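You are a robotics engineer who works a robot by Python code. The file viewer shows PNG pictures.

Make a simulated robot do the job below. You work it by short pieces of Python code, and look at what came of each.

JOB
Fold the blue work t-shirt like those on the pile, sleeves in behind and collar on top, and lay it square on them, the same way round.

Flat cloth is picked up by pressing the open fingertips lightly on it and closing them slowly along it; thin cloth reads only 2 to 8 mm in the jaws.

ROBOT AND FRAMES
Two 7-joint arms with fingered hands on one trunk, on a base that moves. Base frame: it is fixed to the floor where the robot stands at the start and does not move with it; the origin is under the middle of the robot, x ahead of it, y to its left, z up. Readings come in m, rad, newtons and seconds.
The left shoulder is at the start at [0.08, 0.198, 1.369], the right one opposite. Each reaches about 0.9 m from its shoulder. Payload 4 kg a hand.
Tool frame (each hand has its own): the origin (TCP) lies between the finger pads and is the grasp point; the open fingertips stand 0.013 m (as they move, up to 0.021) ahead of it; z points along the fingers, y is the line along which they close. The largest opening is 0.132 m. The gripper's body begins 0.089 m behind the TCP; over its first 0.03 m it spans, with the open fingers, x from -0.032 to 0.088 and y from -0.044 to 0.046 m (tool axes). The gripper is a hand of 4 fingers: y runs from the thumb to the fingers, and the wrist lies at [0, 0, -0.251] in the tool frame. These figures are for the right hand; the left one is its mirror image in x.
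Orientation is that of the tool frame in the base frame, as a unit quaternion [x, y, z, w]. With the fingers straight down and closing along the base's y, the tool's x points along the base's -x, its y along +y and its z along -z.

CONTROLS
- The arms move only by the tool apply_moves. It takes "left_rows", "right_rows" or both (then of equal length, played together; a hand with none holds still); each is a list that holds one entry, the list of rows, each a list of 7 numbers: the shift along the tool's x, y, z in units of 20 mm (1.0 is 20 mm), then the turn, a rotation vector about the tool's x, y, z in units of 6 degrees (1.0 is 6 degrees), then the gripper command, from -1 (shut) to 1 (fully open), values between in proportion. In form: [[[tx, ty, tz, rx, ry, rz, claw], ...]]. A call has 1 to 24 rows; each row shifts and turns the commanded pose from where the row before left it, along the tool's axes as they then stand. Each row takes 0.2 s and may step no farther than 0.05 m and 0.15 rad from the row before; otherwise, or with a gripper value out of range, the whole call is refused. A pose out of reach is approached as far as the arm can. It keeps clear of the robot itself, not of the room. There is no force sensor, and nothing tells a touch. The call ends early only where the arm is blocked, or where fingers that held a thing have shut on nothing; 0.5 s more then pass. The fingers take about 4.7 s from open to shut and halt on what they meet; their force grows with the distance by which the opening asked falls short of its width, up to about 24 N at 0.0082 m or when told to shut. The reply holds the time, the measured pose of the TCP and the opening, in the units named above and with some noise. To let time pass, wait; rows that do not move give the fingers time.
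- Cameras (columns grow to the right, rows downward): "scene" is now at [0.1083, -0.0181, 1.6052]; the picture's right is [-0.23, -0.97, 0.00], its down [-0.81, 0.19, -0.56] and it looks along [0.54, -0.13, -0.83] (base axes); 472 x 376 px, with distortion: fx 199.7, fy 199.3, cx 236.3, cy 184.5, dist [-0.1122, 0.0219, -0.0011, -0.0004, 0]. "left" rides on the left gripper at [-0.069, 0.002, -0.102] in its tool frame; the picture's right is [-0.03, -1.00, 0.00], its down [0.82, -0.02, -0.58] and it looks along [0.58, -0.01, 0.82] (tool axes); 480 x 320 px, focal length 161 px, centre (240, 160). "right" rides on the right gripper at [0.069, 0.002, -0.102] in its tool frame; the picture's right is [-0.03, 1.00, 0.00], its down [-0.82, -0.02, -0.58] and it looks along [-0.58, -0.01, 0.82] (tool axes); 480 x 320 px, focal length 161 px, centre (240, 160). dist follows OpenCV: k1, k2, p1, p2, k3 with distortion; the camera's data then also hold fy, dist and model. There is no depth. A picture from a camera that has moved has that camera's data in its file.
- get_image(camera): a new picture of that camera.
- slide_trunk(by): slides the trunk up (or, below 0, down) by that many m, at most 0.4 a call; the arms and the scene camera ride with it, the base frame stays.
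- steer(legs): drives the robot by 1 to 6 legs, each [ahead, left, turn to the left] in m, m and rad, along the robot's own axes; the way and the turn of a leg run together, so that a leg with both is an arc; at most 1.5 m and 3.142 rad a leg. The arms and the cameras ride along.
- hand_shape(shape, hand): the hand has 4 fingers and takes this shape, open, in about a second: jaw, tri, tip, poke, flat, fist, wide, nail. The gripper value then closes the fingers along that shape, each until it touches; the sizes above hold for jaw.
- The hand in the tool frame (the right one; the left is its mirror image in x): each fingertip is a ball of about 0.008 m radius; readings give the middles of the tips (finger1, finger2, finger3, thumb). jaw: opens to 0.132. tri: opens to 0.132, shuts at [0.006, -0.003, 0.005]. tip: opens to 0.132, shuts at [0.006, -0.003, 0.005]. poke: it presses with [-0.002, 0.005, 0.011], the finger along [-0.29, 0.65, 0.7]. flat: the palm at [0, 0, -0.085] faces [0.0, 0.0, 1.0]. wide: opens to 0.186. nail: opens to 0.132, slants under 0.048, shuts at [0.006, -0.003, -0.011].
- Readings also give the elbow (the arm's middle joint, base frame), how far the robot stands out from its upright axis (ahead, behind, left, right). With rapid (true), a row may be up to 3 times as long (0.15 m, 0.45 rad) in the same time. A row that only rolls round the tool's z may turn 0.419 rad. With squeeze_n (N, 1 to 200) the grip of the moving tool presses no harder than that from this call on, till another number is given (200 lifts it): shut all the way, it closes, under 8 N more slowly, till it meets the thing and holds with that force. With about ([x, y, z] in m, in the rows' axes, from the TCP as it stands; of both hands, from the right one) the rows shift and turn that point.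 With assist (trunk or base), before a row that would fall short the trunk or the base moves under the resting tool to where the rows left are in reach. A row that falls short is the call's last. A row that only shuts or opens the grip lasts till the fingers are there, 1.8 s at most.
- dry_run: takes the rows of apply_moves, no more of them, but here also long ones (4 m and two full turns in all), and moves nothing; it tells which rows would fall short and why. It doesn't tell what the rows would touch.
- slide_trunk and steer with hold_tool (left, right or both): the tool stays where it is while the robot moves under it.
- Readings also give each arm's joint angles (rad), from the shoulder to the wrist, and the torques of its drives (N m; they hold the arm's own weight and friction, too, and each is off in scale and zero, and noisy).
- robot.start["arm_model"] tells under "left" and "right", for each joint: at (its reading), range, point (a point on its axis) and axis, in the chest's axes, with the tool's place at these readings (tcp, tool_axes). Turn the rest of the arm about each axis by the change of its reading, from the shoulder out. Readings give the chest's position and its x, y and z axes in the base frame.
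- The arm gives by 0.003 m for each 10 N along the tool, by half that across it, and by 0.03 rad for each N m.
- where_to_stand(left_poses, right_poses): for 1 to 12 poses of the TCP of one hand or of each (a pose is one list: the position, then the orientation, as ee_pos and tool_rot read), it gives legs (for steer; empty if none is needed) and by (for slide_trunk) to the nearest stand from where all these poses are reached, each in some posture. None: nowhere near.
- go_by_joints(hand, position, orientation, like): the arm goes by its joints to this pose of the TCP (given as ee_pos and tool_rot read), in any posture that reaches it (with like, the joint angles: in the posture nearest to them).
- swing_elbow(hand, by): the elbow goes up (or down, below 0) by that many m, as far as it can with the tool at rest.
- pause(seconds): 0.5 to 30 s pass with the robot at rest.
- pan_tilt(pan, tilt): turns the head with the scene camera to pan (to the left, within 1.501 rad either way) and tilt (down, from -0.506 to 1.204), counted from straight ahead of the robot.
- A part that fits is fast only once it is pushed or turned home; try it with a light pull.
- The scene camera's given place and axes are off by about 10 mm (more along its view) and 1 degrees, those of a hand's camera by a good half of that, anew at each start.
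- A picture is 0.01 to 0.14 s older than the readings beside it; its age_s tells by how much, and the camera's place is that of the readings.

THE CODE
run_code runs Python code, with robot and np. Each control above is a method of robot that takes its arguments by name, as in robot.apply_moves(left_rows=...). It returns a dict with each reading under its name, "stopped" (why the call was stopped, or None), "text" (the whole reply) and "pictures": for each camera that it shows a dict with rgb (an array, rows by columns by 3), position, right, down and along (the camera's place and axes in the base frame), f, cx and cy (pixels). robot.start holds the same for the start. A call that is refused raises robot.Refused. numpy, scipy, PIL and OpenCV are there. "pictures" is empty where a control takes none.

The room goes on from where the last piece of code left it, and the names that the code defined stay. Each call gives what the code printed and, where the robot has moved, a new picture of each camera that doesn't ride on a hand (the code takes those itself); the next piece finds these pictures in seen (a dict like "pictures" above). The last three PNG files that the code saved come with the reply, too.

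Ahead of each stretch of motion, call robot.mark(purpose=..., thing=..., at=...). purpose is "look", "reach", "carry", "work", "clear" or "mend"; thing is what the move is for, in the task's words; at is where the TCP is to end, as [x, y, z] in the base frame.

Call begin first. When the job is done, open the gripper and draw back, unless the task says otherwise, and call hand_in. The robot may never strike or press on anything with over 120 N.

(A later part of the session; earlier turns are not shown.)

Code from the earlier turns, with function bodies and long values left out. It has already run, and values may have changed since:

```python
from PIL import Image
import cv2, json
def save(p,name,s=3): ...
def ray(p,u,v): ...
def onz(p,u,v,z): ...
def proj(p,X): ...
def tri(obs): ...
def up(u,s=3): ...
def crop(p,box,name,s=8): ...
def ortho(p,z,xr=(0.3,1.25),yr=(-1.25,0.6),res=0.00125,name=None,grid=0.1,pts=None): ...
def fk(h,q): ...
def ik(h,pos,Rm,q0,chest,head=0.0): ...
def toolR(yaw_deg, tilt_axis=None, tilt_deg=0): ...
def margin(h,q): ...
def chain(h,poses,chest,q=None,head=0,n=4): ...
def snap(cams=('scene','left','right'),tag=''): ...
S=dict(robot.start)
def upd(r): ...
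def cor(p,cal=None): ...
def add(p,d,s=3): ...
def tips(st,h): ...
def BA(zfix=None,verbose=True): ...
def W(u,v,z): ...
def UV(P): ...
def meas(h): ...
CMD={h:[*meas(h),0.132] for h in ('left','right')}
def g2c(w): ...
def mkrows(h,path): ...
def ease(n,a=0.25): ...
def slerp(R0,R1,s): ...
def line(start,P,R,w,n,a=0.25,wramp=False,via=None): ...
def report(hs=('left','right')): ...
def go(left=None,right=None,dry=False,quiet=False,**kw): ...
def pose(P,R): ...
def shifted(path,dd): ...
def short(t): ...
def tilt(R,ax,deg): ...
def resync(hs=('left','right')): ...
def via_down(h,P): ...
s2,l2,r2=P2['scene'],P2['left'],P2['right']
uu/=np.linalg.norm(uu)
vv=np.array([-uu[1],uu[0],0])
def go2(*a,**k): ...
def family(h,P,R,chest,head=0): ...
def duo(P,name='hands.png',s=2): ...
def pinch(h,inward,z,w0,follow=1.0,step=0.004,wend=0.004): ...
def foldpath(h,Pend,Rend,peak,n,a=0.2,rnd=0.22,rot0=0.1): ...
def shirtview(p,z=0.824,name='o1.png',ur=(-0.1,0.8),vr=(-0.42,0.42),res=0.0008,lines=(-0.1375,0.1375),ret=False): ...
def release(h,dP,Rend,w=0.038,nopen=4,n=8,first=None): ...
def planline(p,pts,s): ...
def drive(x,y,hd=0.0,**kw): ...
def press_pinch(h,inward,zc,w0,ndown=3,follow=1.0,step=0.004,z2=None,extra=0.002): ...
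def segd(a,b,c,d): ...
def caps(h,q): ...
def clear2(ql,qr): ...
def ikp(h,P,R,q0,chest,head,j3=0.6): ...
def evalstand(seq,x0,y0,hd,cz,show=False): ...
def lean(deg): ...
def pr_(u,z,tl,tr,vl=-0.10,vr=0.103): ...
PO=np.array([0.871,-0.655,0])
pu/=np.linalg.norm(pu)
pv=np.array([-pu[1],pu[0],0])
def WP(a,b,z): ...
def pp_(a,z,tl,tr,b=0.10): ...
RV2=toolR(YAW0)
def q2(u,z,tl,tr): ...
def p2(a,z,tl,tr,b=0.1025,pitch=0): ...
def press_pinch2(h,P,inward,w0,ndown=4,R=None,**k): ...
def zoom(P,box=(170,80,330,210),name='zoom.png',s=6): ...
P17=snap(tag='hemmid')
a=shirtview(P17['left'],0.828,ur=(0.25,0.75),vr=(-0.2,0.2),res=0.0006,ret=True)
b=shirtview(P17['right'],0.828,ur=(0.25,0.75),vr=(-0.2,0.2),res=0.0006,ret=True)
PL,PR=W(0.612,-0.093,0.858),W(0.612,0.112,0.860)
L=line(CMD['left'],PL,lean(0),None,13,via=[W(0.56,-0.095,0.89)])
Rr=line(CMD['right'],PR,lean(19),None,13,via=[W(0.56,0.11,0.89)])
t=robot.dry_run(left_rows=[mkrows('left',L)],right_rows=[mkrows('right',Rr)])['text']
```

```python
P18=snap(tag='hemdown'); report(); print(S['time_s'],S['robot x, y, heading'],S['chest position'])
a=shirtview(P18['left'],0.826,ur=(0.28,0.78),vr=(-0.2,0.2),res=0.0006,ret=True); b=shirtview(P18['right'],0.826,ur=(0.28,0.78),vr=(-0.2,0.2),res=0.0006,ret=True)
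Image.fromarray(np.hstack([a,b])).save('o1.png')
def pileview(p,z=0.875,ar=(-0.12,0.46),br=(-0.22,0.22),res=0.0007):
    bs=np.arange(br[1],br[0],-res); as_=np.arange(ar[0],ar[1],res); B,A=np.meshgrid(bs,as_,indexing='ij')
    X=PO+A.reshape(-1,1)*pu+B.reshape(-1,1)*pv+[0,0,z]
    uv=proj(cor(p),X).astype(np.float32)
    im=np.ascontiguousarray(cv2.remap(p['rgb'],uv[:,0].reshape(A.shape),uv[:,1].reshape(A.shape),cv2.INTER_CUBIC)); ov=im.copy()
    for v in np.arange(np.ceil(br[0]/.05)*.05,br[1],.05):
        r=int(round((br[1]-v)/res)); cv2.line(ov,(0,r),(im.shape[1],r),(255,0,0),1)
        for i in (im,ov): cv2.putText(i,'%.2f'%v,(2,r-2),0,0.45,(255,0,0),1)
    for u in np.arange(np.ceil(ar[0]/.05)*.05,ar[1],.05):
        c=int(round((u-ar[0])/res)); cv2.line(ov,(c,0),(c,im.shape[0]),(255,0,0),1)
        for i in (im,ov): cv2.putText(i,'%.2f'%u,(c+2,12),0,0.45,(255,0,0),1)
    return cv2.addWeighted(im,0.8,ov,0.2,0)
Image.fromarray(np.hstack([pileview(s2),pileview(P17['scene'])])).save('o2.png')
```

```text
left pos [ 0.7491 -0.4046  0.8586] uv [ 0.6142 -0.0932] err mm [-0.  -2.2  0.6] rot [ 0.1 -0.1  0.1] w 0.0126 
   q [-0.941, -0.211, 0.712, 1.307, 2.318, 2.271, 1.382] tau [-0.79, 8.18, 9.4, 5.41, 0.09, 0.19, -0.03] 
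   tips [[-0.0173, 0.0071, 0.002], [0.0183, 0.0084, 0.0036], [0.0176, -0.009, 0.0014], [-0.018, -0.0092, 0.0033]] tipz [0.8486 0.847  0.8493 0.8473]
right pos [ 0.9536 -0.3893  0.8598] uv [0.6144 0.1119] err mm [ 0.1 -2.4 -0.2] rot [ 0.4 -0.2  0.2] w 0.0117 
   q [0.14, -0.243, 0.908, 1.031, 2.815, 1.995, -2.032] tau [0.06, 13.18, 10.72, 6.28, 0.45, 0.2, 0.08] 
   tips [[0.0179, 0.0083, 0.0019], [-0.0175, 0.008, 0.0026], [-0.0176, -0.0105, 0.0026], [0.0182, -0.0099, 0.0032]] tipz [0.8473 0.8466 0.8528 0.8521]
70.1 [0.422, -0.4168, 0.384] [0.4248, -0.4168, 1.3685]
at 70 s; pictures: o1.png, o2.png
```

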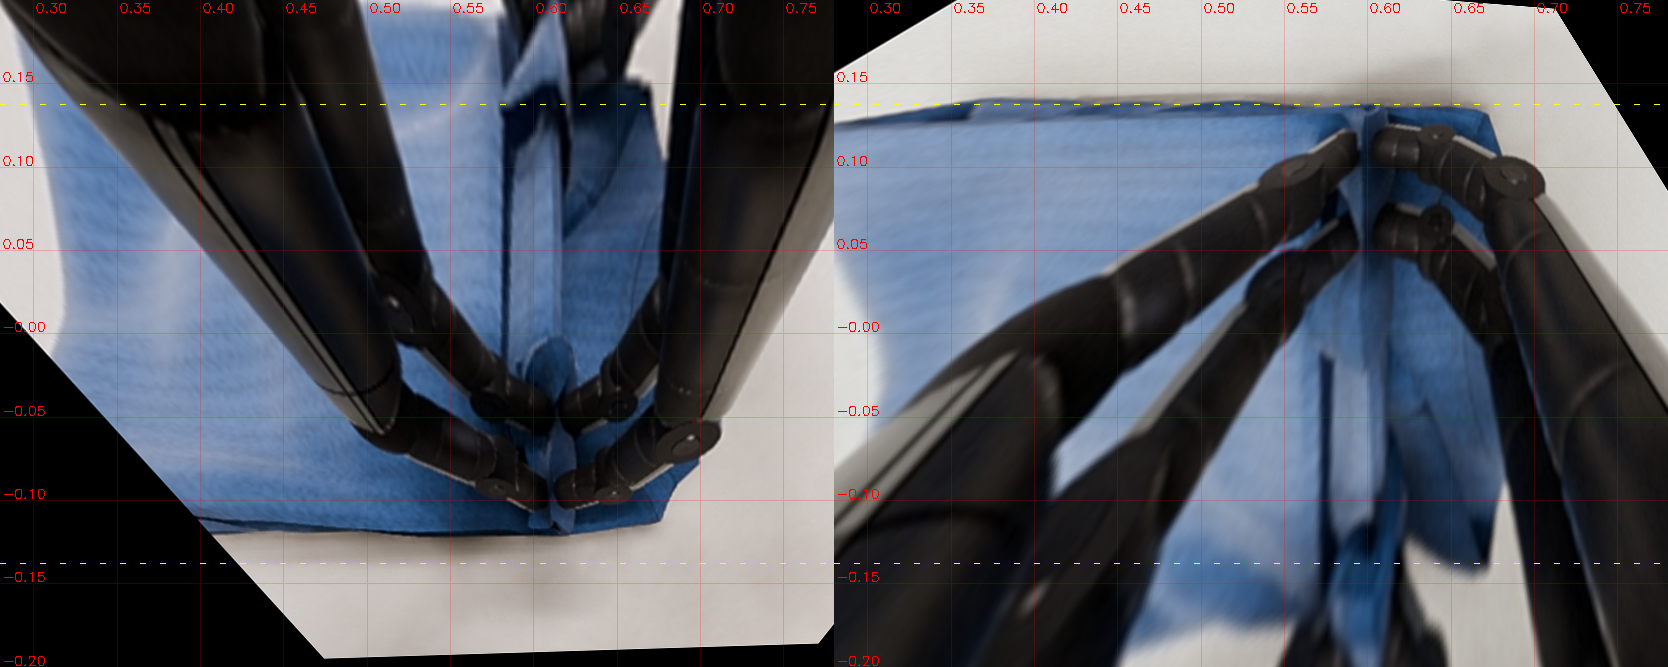

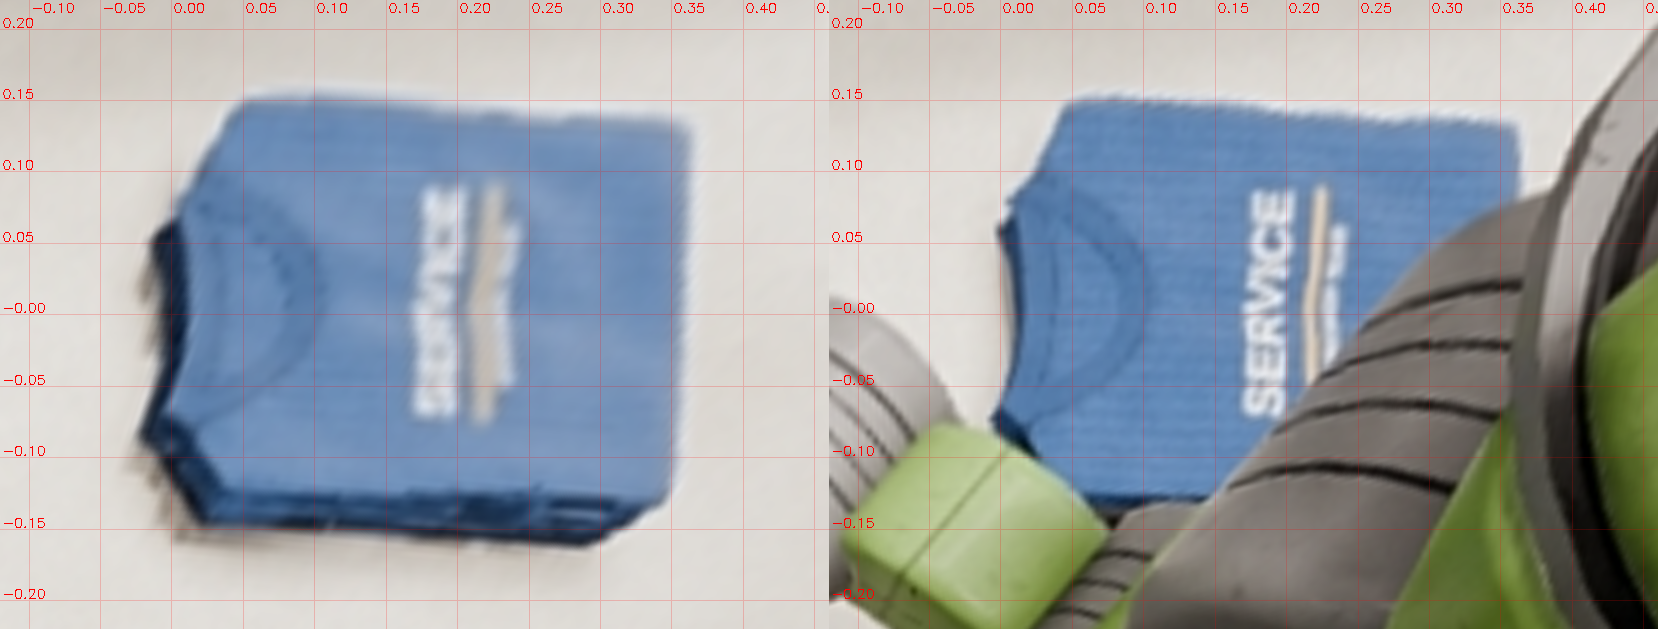

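```python
def RB(x,y,z):
    bx,by,bh=S['robot x, y, heading']; return np.array([bx+x*np.cos(bh)-y*np.sin(bh),by+x*np.sin(bh)+y*np.cos(bh),z])
def release2(h,P,Rend,w,n,via,nopen=4,first=(0,0,0.003)):
    p,R,_=CMD[h]; out=[(p+np.array(first)*(i+1)/nopen,R,w) for i in range(nopen)]
    return out+line(out[-1],P,Rend,w,n,via=via)
PL,PR=RB(0.46,0.13,0.95),RB(0.38,-0.15,0.95); print(PL,PR)
pl,pr=CMD['left'][0],CMD['right'][0]
L=release2('left',PL,toolR(125),0.045,15,[pl+[0,0,0.09],pl+[0.0,0.17,0.10]],first=uu*0.004+[0,0,0.003])
Rr=release2('right',PR,toolR(125),0.045,15,[pr+uu*0.02+[0,0,0.09],pr+[-0.02,-0.05,0.10]],first=uu*0.004+[0,0,0.003])
t=robot.dry_run(left_rows=[mkrows('left',L)],right_rows=[mkrows('right',Rr)])['text']; print(short(t))
ql,qr=np.array(S['left_joint angles']),np.array(S['right_joint angles']); ch=S['chest position']; hd=S['robot x, y, heading'][2]
for a,b in list(zip(L,Rr))[3::2]:
    ql,e1=ikp('left',a[0],a[1],ql,ch,hd,0.8); qr,e2=ikp('right',b[0],b[1],qr,ch,hd,0.9); print(round(clear2(ql,qr),3),round(max(e1,e2),3),end=' | ')
if 'every row' in t:
    robot.mark(purpose='clear',thing='hem of the blue work t-shirt',at=[float(x) for x in PR])
    go2(L,Rr); P19=snap(tag='rel3'); duo(P19); shirtview(P19['scene'],0.835,ur=(0.2,0.8),vr=(-0.25,0.3))
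```

```text
[ 0.7998 -0.1239  0.95  ] [ 0.8305 -0.4135  0.95  ]
every row is in reach
0.014 0.0 | 0.015 0.0 | 0.03 0.0 | 0.064 0.0 | 0.108 0.0 | 0.142 0.0 | 0.166 0.0 | 0.18 0.0 | left pos [ 0.799  -0.1253  0.9514] uv [ 0.3395 -0.0223] err mm [-0.8 -1.4  1.4] rot [-0.1 -0.2  0.1] w 0.045 
   q [-0.18, -0.438, 1.318, 1.011, 2.222, 2.416, -0.515] tau [-0.41, 7.58, 11.36, 6.07, -0.1, 0.15, -0.05] 
   tips [[-0.0187, 0.0303, 0.0043], [0.0181, 0.031, 0.0053], [0.0181, -0.0298, 0.0048], [-0.0181, -0.0303, 0.0046]] tipz [0.939  0.9381 0.9387 0.9388]
right pos [ 0.8303 -0.4157  0.9499] uv [ 0.6314 -0.0131] err mm [-0.2 -2.2 -0.1] rot [ 0.2 -0.4  0.1] w 0.0466 
   q [-0.152, -0.681, 1.168, 1.501, 2.063, 2.616, -1.154] tau [0.65, 7.45, 9.8, 5.63, 0.07, 0.29, 0.03] 
   tips [[0.0177, 0.0306, 0.005], [-0.0181, 0.0309, 0.0055], [-0.0181, -0.031, 0.0057], [0.0181, -0.0306, 0.0052]] tipz [0.9367 0.9362 0.9364 0.9369]
at 75 s; pictures: scene, hands.png, o1.png
```

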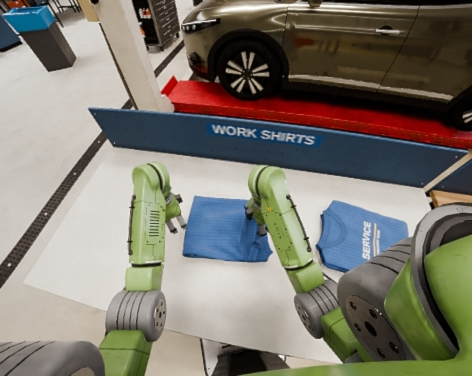

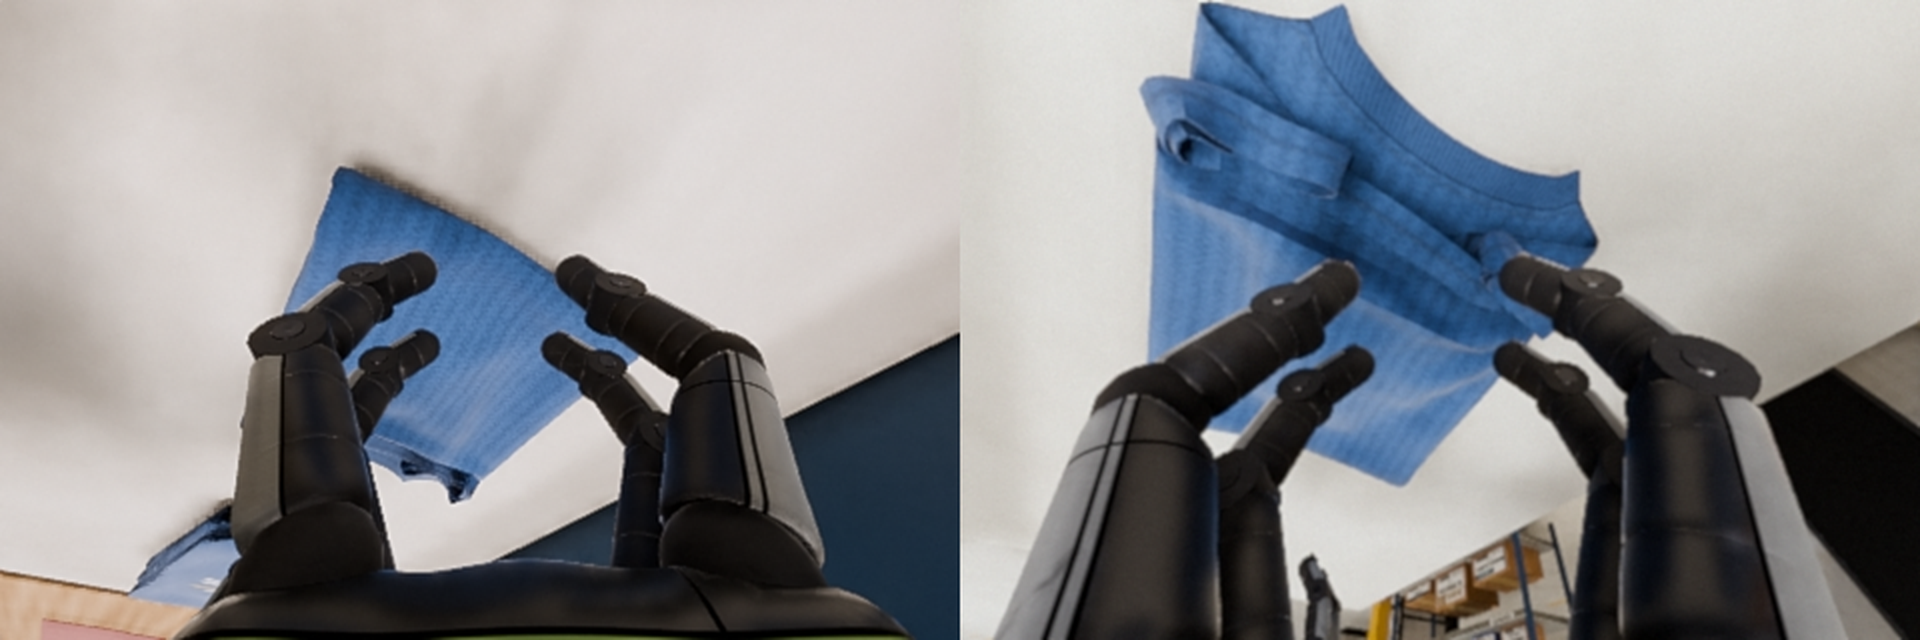

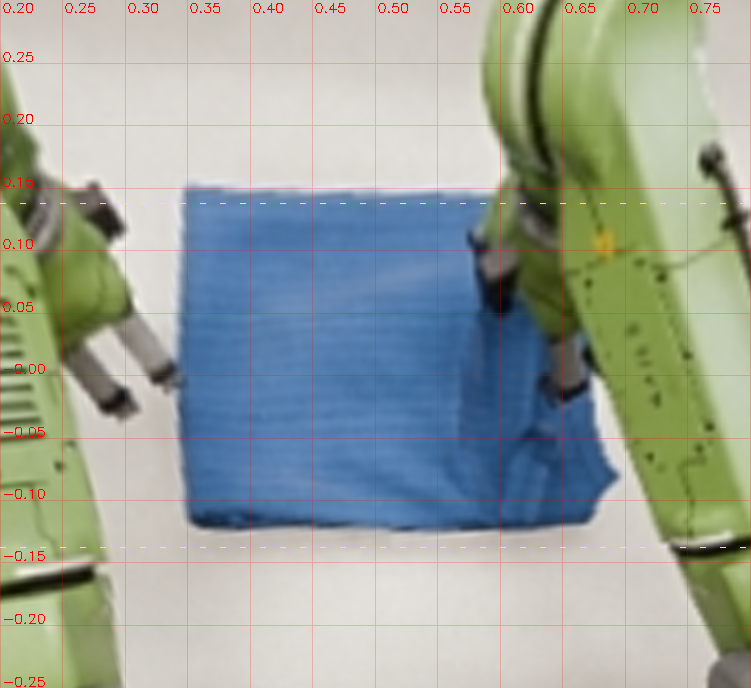

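```python
def gam(p,box,s,g=0.75):
    im=p['rgb'][box[1]:box[3],box[0]:box[2]]; im=(255*(im/255.)**g).astype(np.uint8); return Image.fromarray(im).resize((im.shape[1]*s,im.shape[0]*s),Image.BICUBIC)
gam(P19['right'],(70,0,340,250),5).save('right.png'); gam(P19['left'],(110,70,340,270),5).save('left.png'); gam(P19['scene'],(170,180,290,275),10).save('scene.png')
```

```text
at 75 s; pictures: right.png, left.png, scene.png
```

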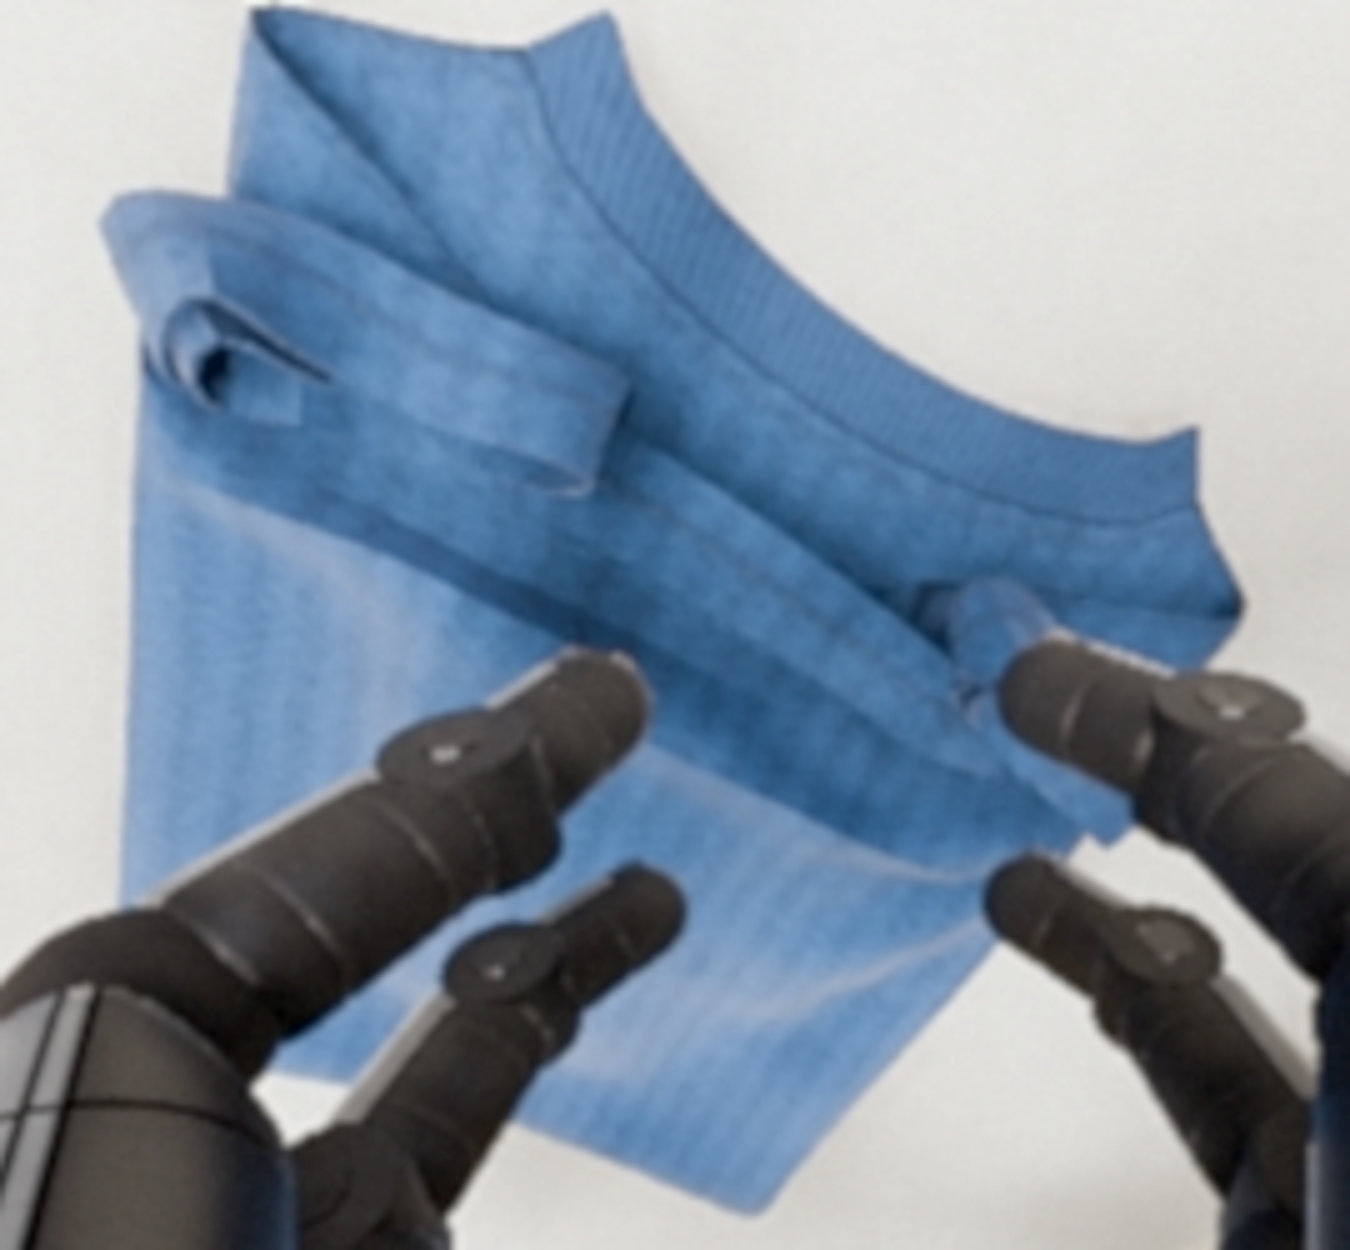

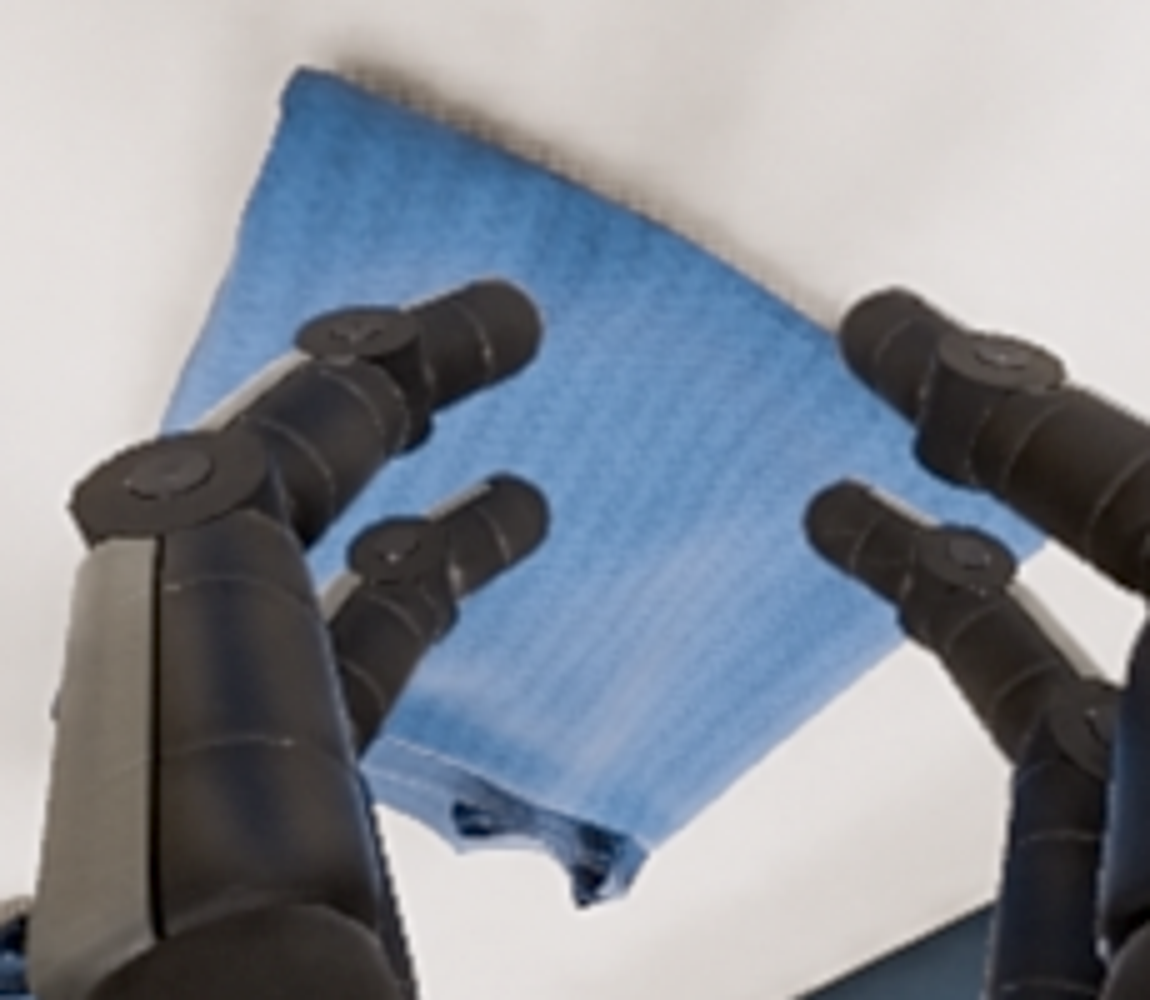

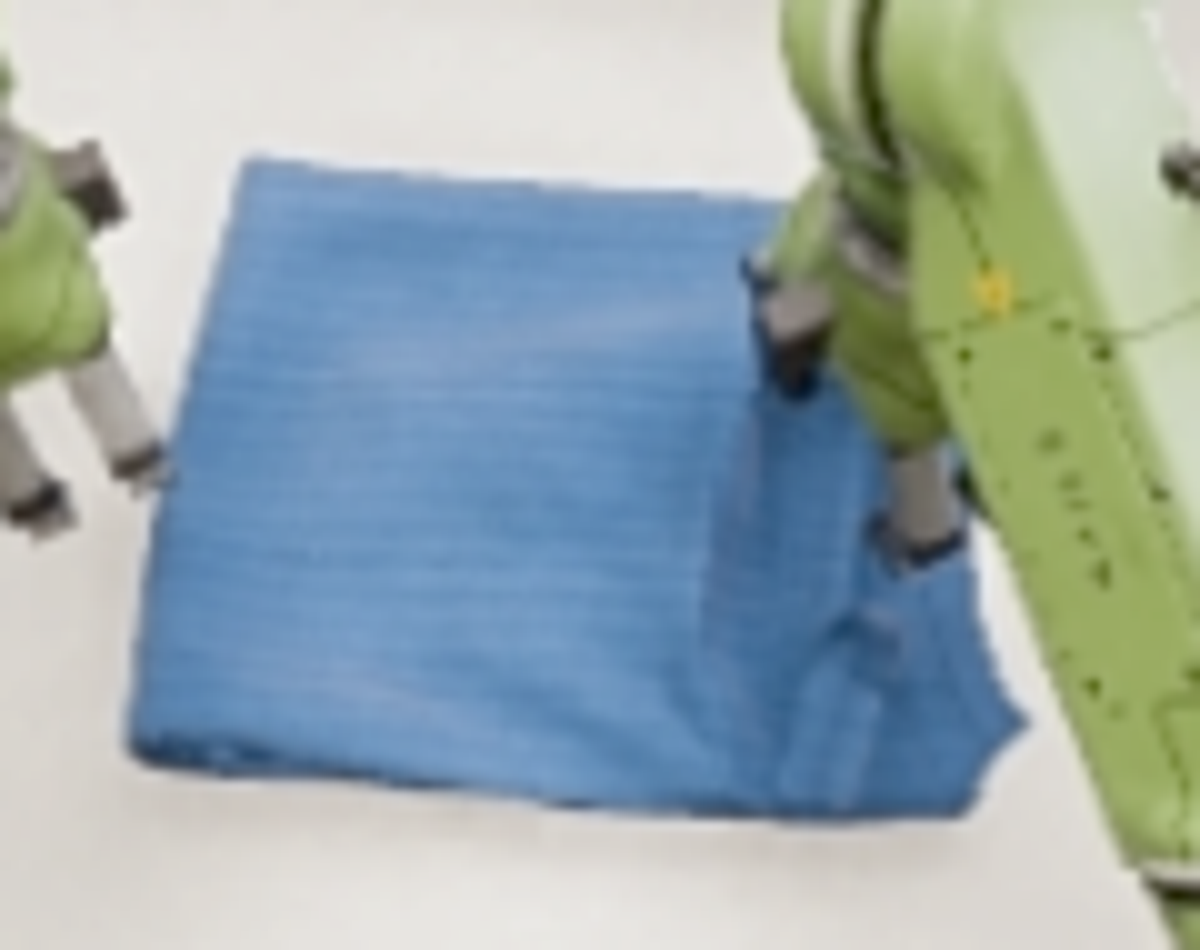

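```python
cs,cl,cr=[cor(P19[c]) for c in ('scene','left','right')]
X,e=tri([(cs,182.7,253.5),(cl,170,84),(cr,220.5,242.5)]); print(X,UV(X),e)
X,e=tri([(cs,194.2,195.5),(cl,321,178)]); print(X,UV(X),e)
for u,v in [(340,82),(450,125),(600,190),(800,310)]:
    print([UV(onz(cl,u/5+109.5,v/5+69.5,z)) for z in (0.83,0.84)])
pu=np.array([np.sin(np.radians(-12.0)),-np.cos(np.radians(-12.0)),0]); pv=np.array([-pu[1],pu[0],0]); PYAW=-12.0
PO=np.array([0.871,-0.655,0])+0.008*pv; print(pu,pv,PO)
RP2=toolR(PYAW)
QL0=np.array([-0.3,0.2,0.6,1.0,2.4,2.1,-1.8]); QR0=np.array([-0.3,-0.4,0.6,1.6,2.3,2.3,0.6])
def q3(u,z,tl,tr,pl=0,pr=0): return ((W(u,0.113,z),tilt(tilt(RV2,uu,pl),vv,tl)),(W(u,-0.088,z),tilt(tilt(RV2,uu,pr),vv,tr)))
for st in [(0.37,0.06,-28,1.42),(0.35,0.08,-35,1.42)]:
    print(st); evalstand([q3(0.35,0.838,-10,-10),q3(0.41,1.0,-20,-15,0,10),q3(0.45,1.12,-25,-25,10,20),q3(0.47,1.21,-35,-35,15,30)],*st,show=True)
```

```text
[ 0.7054 -0.1485  0.8519] [ 0.3556 -0.1173] [0.0019, 0.0026, 0.0027]
[ 0.9562 -0.1303  0.8635] [0.3564 0.1341] [0.0015, 0.0015]
[array([ 0.3581, -0.1119]), array([ 0.3547, -0.1099])]
[array([ 0.3527, -0.0834]), array([ 0.3495, -0.0826])]
[array([ 0.3463, -0.0407]), array([ 0.3434, -0.0419])]
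[array([0.3454, 0.0297]), array([0.3426, 0.0254])]
[-0.2079 -0.9781  0.    ] [ 0.9781 -0.2079  0.    ] [ 0.8788 -0.6567  0.    ]
(0.37, 0.06, -28, 1.42)
    [-0.12  0.26  0.6   0.54  2.84  1.53 -1.36] [-0.63 -0.14  0.6   1.12  2.34  1.94  1.  ] (np.float64(0.0), np.float64(0.033))
    [-0.15  0.27  0.6   1.01  2.73  2.01 -1.48] [-0.52 -0.21  0.6   1.71  1.93  2.45  0.45] (np.float64(0.0), np.float64(0.077))
    [-0.24  0.34  0.6   1.26  2.53  2.19 -1.43] [-0.5  -0.15  0.6   2.01  1.55  2.72 -0.01] (np.float64(0.0), np.float64(0.083))
    [-0.25  0.4   0.6   1.41  2.55  2.22 -1.36] [-0.51 -0.08  0.6   2.19  1.44  2.7  -0.22] (np.float64(0.0), np.float64(0.107))
(0.35, 0.08, -35, 1.42)
    [ 0.01  0.27  0.6   0.51  2.84  1.51 -1.37] [-0.68  0.01  0.6   0.92  2.38  1.85  0.99] (np.float64(0.0), np.float64(0.033))
    [-0.02  0.28  0.6   0.99  2.74  2.01 -1.48] [-0.58 -0.07  0.6   1.54  2.02  2.35  0.47] (np.float64(0.0), np.float64(0.076))
    [-0.11  0.35  0.6   1.24  2.54  2.19 -1.43] [-0.55 -0.03  0.6   1.84  1.73  2.55  0.11] (np.float64(0.0), np.float64(0.082))
    [-0.12  0.41  0.6   1.4   2.56  2.21 -1.36] [-0.55  0.02  0.6   2.02  1.67  2.51 -0.06] (np.float64(0.0), np.float64(0.106))
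at 75 s; pictures: none, as the robot has not moved
```

```python
st=(0.36,0.065,-32,1.37); evalstand([q3(0.357,0.838,-8,-8),q3(0.42,1.0,-20,-15,0,10),q3(0.48,1.14,-33,-33,13,28)],*st,show=True)
robot.mark(purpose='reach',thing='fold end of the folded blue work t-shirt',at=[float(x) for x in W(0.357,0.113,0.84)])
drive(0.36,0.065,np.radians(-32)); report()
P20=snap(tag='stand4'); duo(P20); shirtview(P20['scene'],0.845,ur=(0.2,0.8),vr=(-0.25,0.3))
```

```text
[-0.07  0.24  0.6   0.74  2.69  1.79 -1.43] [-0.64 -0.07  0.6   1.2   2.26  2.14  0.81] (np.float64(0.0), np.float64(0.029))
    [-0.08  0.33  0.6   1.08  2.63  2.21 -1.55] [-0.54 -0.06  0.6   1.7   1.69  2.74  0.13] (np.float64(0.0), np.float64(0.08))
    [-0.18  0.41  0.6   1.34  2.57  2.2  -1.36] [-0.51 -0.04  0.6   2.06  1.63  2.57 -0.08] (np.float64(0.0), np.float64(0.106))
[0.3646, 0.0649, -0.552] [0.362, 0.0647, 1.3729]
left pos [ 0.8177 -0.0666  0.9512] uv [0.2824 0.0008] err mm [0. 0. 0.] rot [0. 0. 0.] w 0.045 
   q [-0.182, -0.436, 1.318, 1.009, 2.218, 2.417, -0.513] tau [-0.32, 8.74, 10.98, 5.73, 0.04, 0.08, -0.07] 
   tips [[-0.0187, 0.0303, 0.0043], [0.0181, 0.031, 0.0053], [0.0181, -0.0298, 0.0048], [-0.0181, -0.0303, 0.0046]] tipz [0.9388 0.9378 0.9385 0.9387]
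right pos [ 0.6019 -0.2634  0.9502] uv [ 0.4623 -0.2293] err mm [0. 0. 0.] rot [0. 0. 0.] w 0.0466 
   q [-0.152, -0.679, 1.168, 1.499, 2.063, 2.616, -1.155] tau [0.38, 7.32, 9.48, 5.74, 0.06, 0.22, 0.09] 
   tips [[0.0177, 0.0306, 0.005], [-0.0181, 0.0309, 0.0055], [-0.0181, -0.031, 0.0057], [0.0181, -0.0306, 0.0052]] tipz [0.937  0.9365 0.9367 0.9372]
at 78 s; pictures: scene, hands.png, o1.png
```

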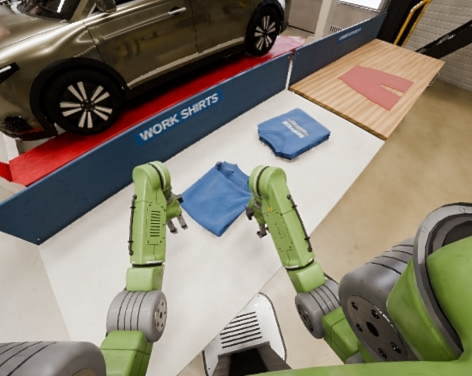

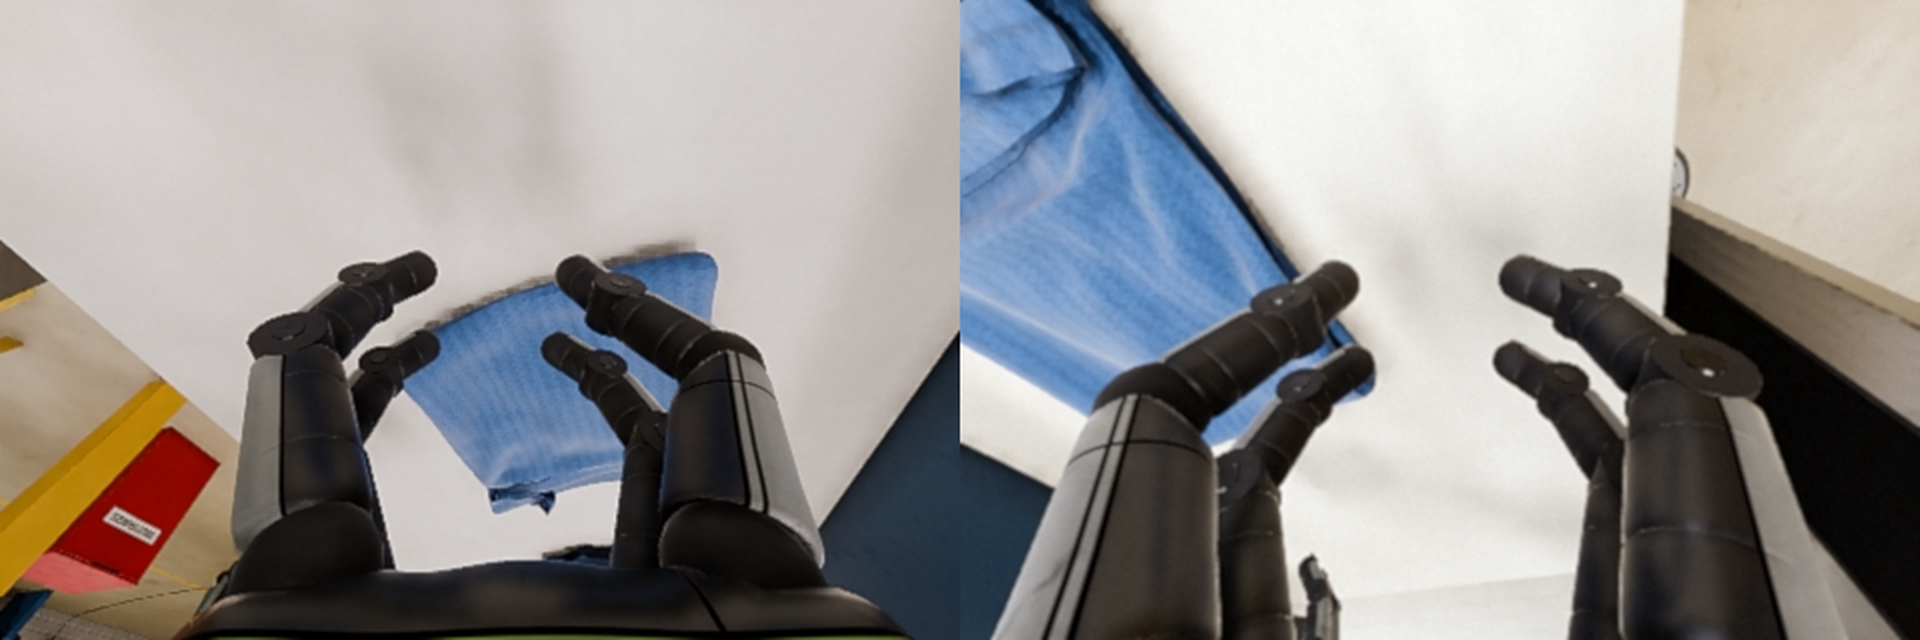

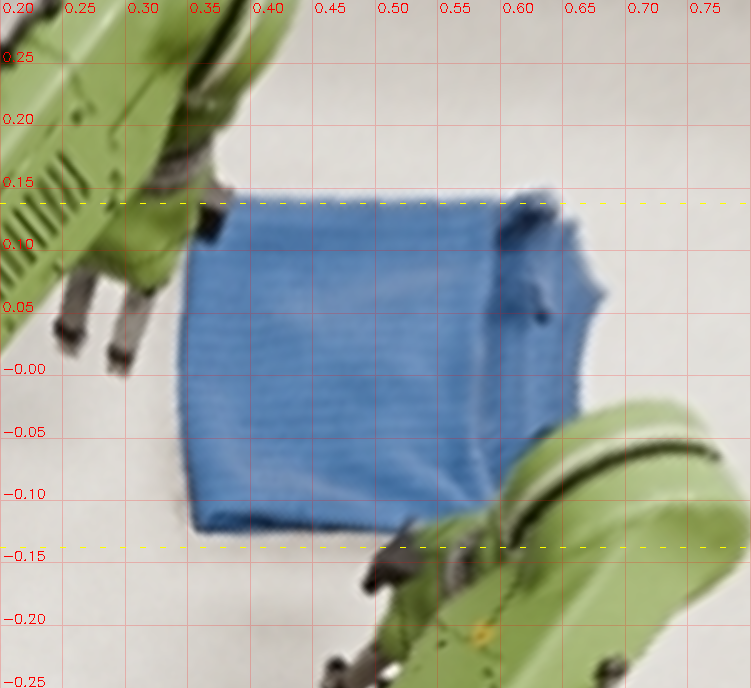

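```python
RG=tilt(RV2,vv,-8)
gL=np.array([0.356,0.109]); gR=np.array([0.356,-0.090])
PL,PR=W(*gL,0.888),W(*gR,0.885)
L=line(CMD['left'],PL,RG,0.044,13,via=[PL+[0,0.01,0.05]]); Rr=line(CMD['right'],PR,RG,0.044,13,via=[PR+[-0.02,-0.02,0.05]])
t=robot.dry_run(left_rows=[mkrows('left',L)],right_rows=[mkrows('right',Rr)])['text']; print(short(t))
if 'every row' in t:
    go2(L,Rr); P21=snap(tag='hover5'); duo(P21)
    a=shirtview(P21['left'],0.845,ur=(0.26,0.52),vr=(-0.2,0.2),res=0.0005,ret=True); b=shirtview(P21['right'],0.84,ur=(0.26,0.52),vr=(-0.2,0.2),res=0.0005,ret=True)
    Image.fromarray(np.hstack([a,b])).save('o1.png')
```

```text
every row is in reach
left pos [ 0.9304 -0.133   0.8887] uv [0.3571 0.1082] err mm [-0.7 -1.2  0.7] rot [-0.2  0.1  0.4] w 0.0438 
   q [-0.077, 0.106, 0.918, 0.632, 2.639, 1.897, -1.463] tau [-0.66, 13.13, 11.75, 6.09, 0.08, 0.13, -0.02] 
   tips [[-0.0187, 0.0303, 0.0043], [0.0175, 0.0298, 0.0058], [0.0181, -0.0298, 0.0048], [-0.0181, -0.0303, 0.0046]] tipz [0.8721 0.8708 0.8802 0.8804]
right pos [ 0.732  -0.1475  0.885 ] uv [ 0.3565 -0.0907] err mm [-0.7 -0.6  0. ] rot [-0.  -0.   0.1] w 0.0438 
   q [-0.637, -0.012, 0.466, 1.45, 2.058, 2.435, 0.592] tau [0.03, 13.82, 9.2, 6.18, -0.1, 0.15, 0.07] 
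   tips [[0.0185, 0.0286, 0.0051], [-0.0188, 0.0297, 0.0048], [-0.0179, -0.0305, 0.0045], [0.0181, -0.0291, 0.0045]] tipz [0.8679 0.8681 0.8768 0.8766]
at 82 s; pictures: scene, hands.png, o1.png
```

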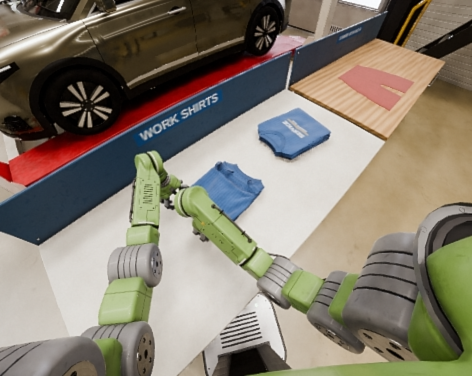

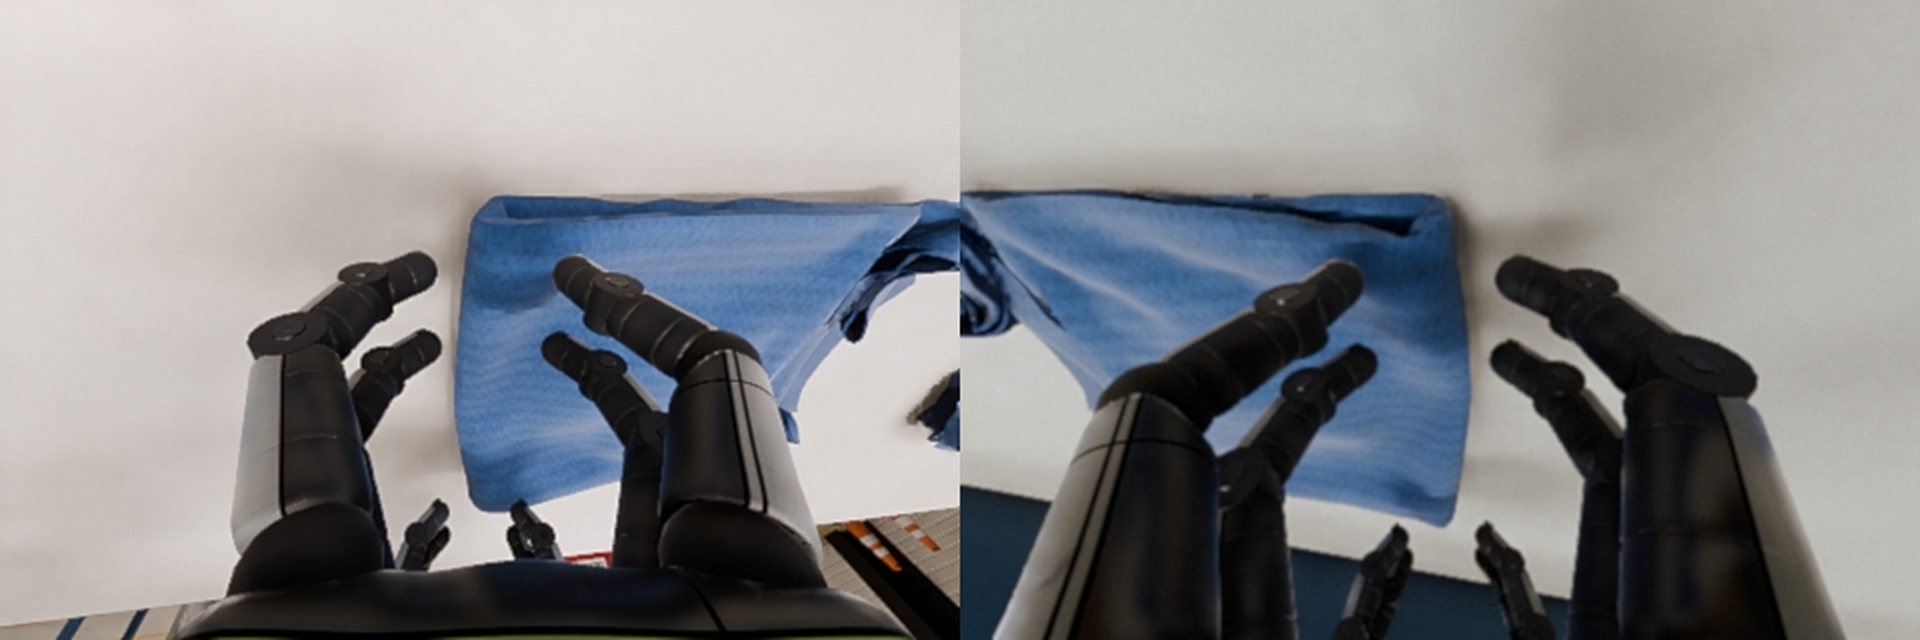

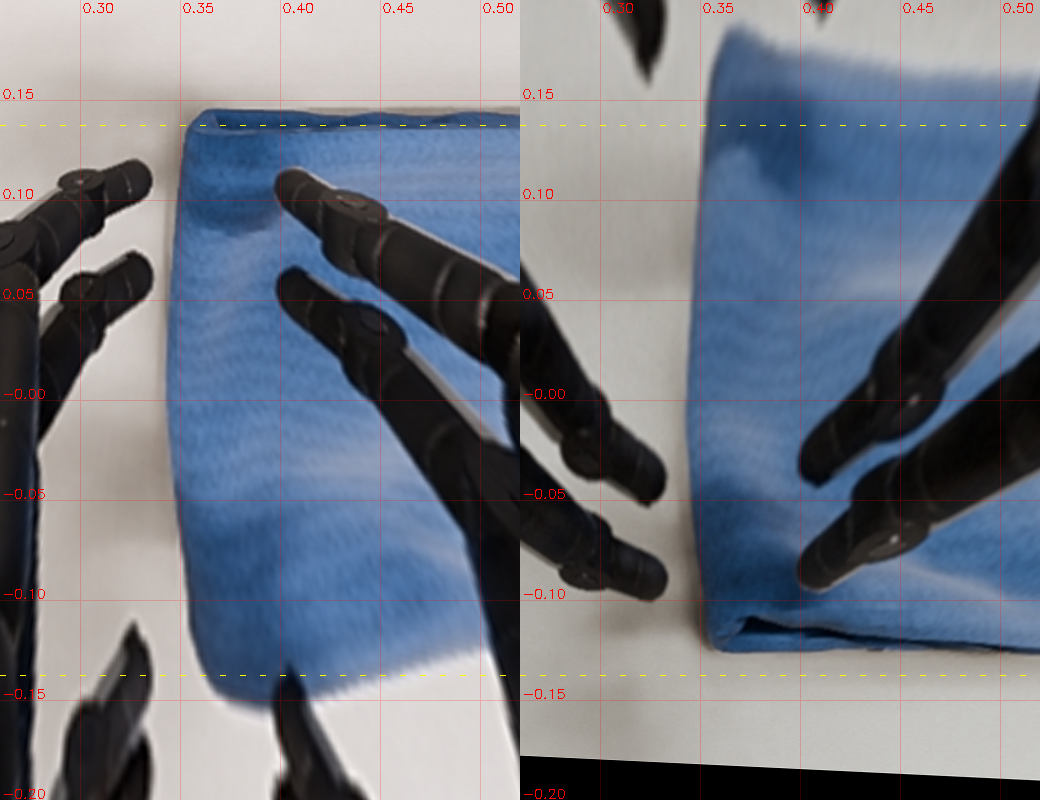

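```python
L=line(CMD['left'],W(0.355,0.110,0.8375),RG,0.044,7); Rr=line(CMD['right'],W(0.354,-0.090,0.8375),RG,0.044,7)
go2(L,Rr); P22=snap(('left','right'),tag='touch5'); duo(P22); zoom(P22)
```

```text
left pos [ 0.9314 -0.1327  0.8396] uv [0.3569 0.1092] err mm [-0.7 -2.   2.1] rot [-0.3 -0.   0.4] w 0.0446 
   q [-0.073, 0.166, 0.766, 0.604, 2.721, 1.731, -1.401] tau [-0.31, 12.08, 9.62, 4.85, 0.08, 0.04, -0.03] 
   tips [[-0.0187, 0.0303, 0.0043], [0.0175, 0.0298, 0.0058], [0.0181, -0.0298, 0.0048], [-0.0181, -0.0303, 0.0046]] tipz [0.823  0.8216 0.8311 0.8314]
right pos [ 0.7318 -0.1459  0.8387] uv [ 0.3549 -0.0908] err mm [-0.8 -1.   1.2] rot [-0.1 -0.2  0.1] w 0.043 
   q [-0.642, 0.031, 0.328, 1.417, 2.21, 2.218, 0.763] tau [-0.2, 11.84, 8.15, 5.52, 0.04, 0.31, 0.08] 
   tips [[0.0185, 0.0286, 0.0051], [-0.0188, 0.0297, 0.0048], [-0.0179, -0.0305, 0.0045], [0.0183, -0.0301, 0.0062]] tipz [0.8216 0.8218 0.8306 0.8288]
at 85 s; pictures: scene, hands.png, zoom.png
```

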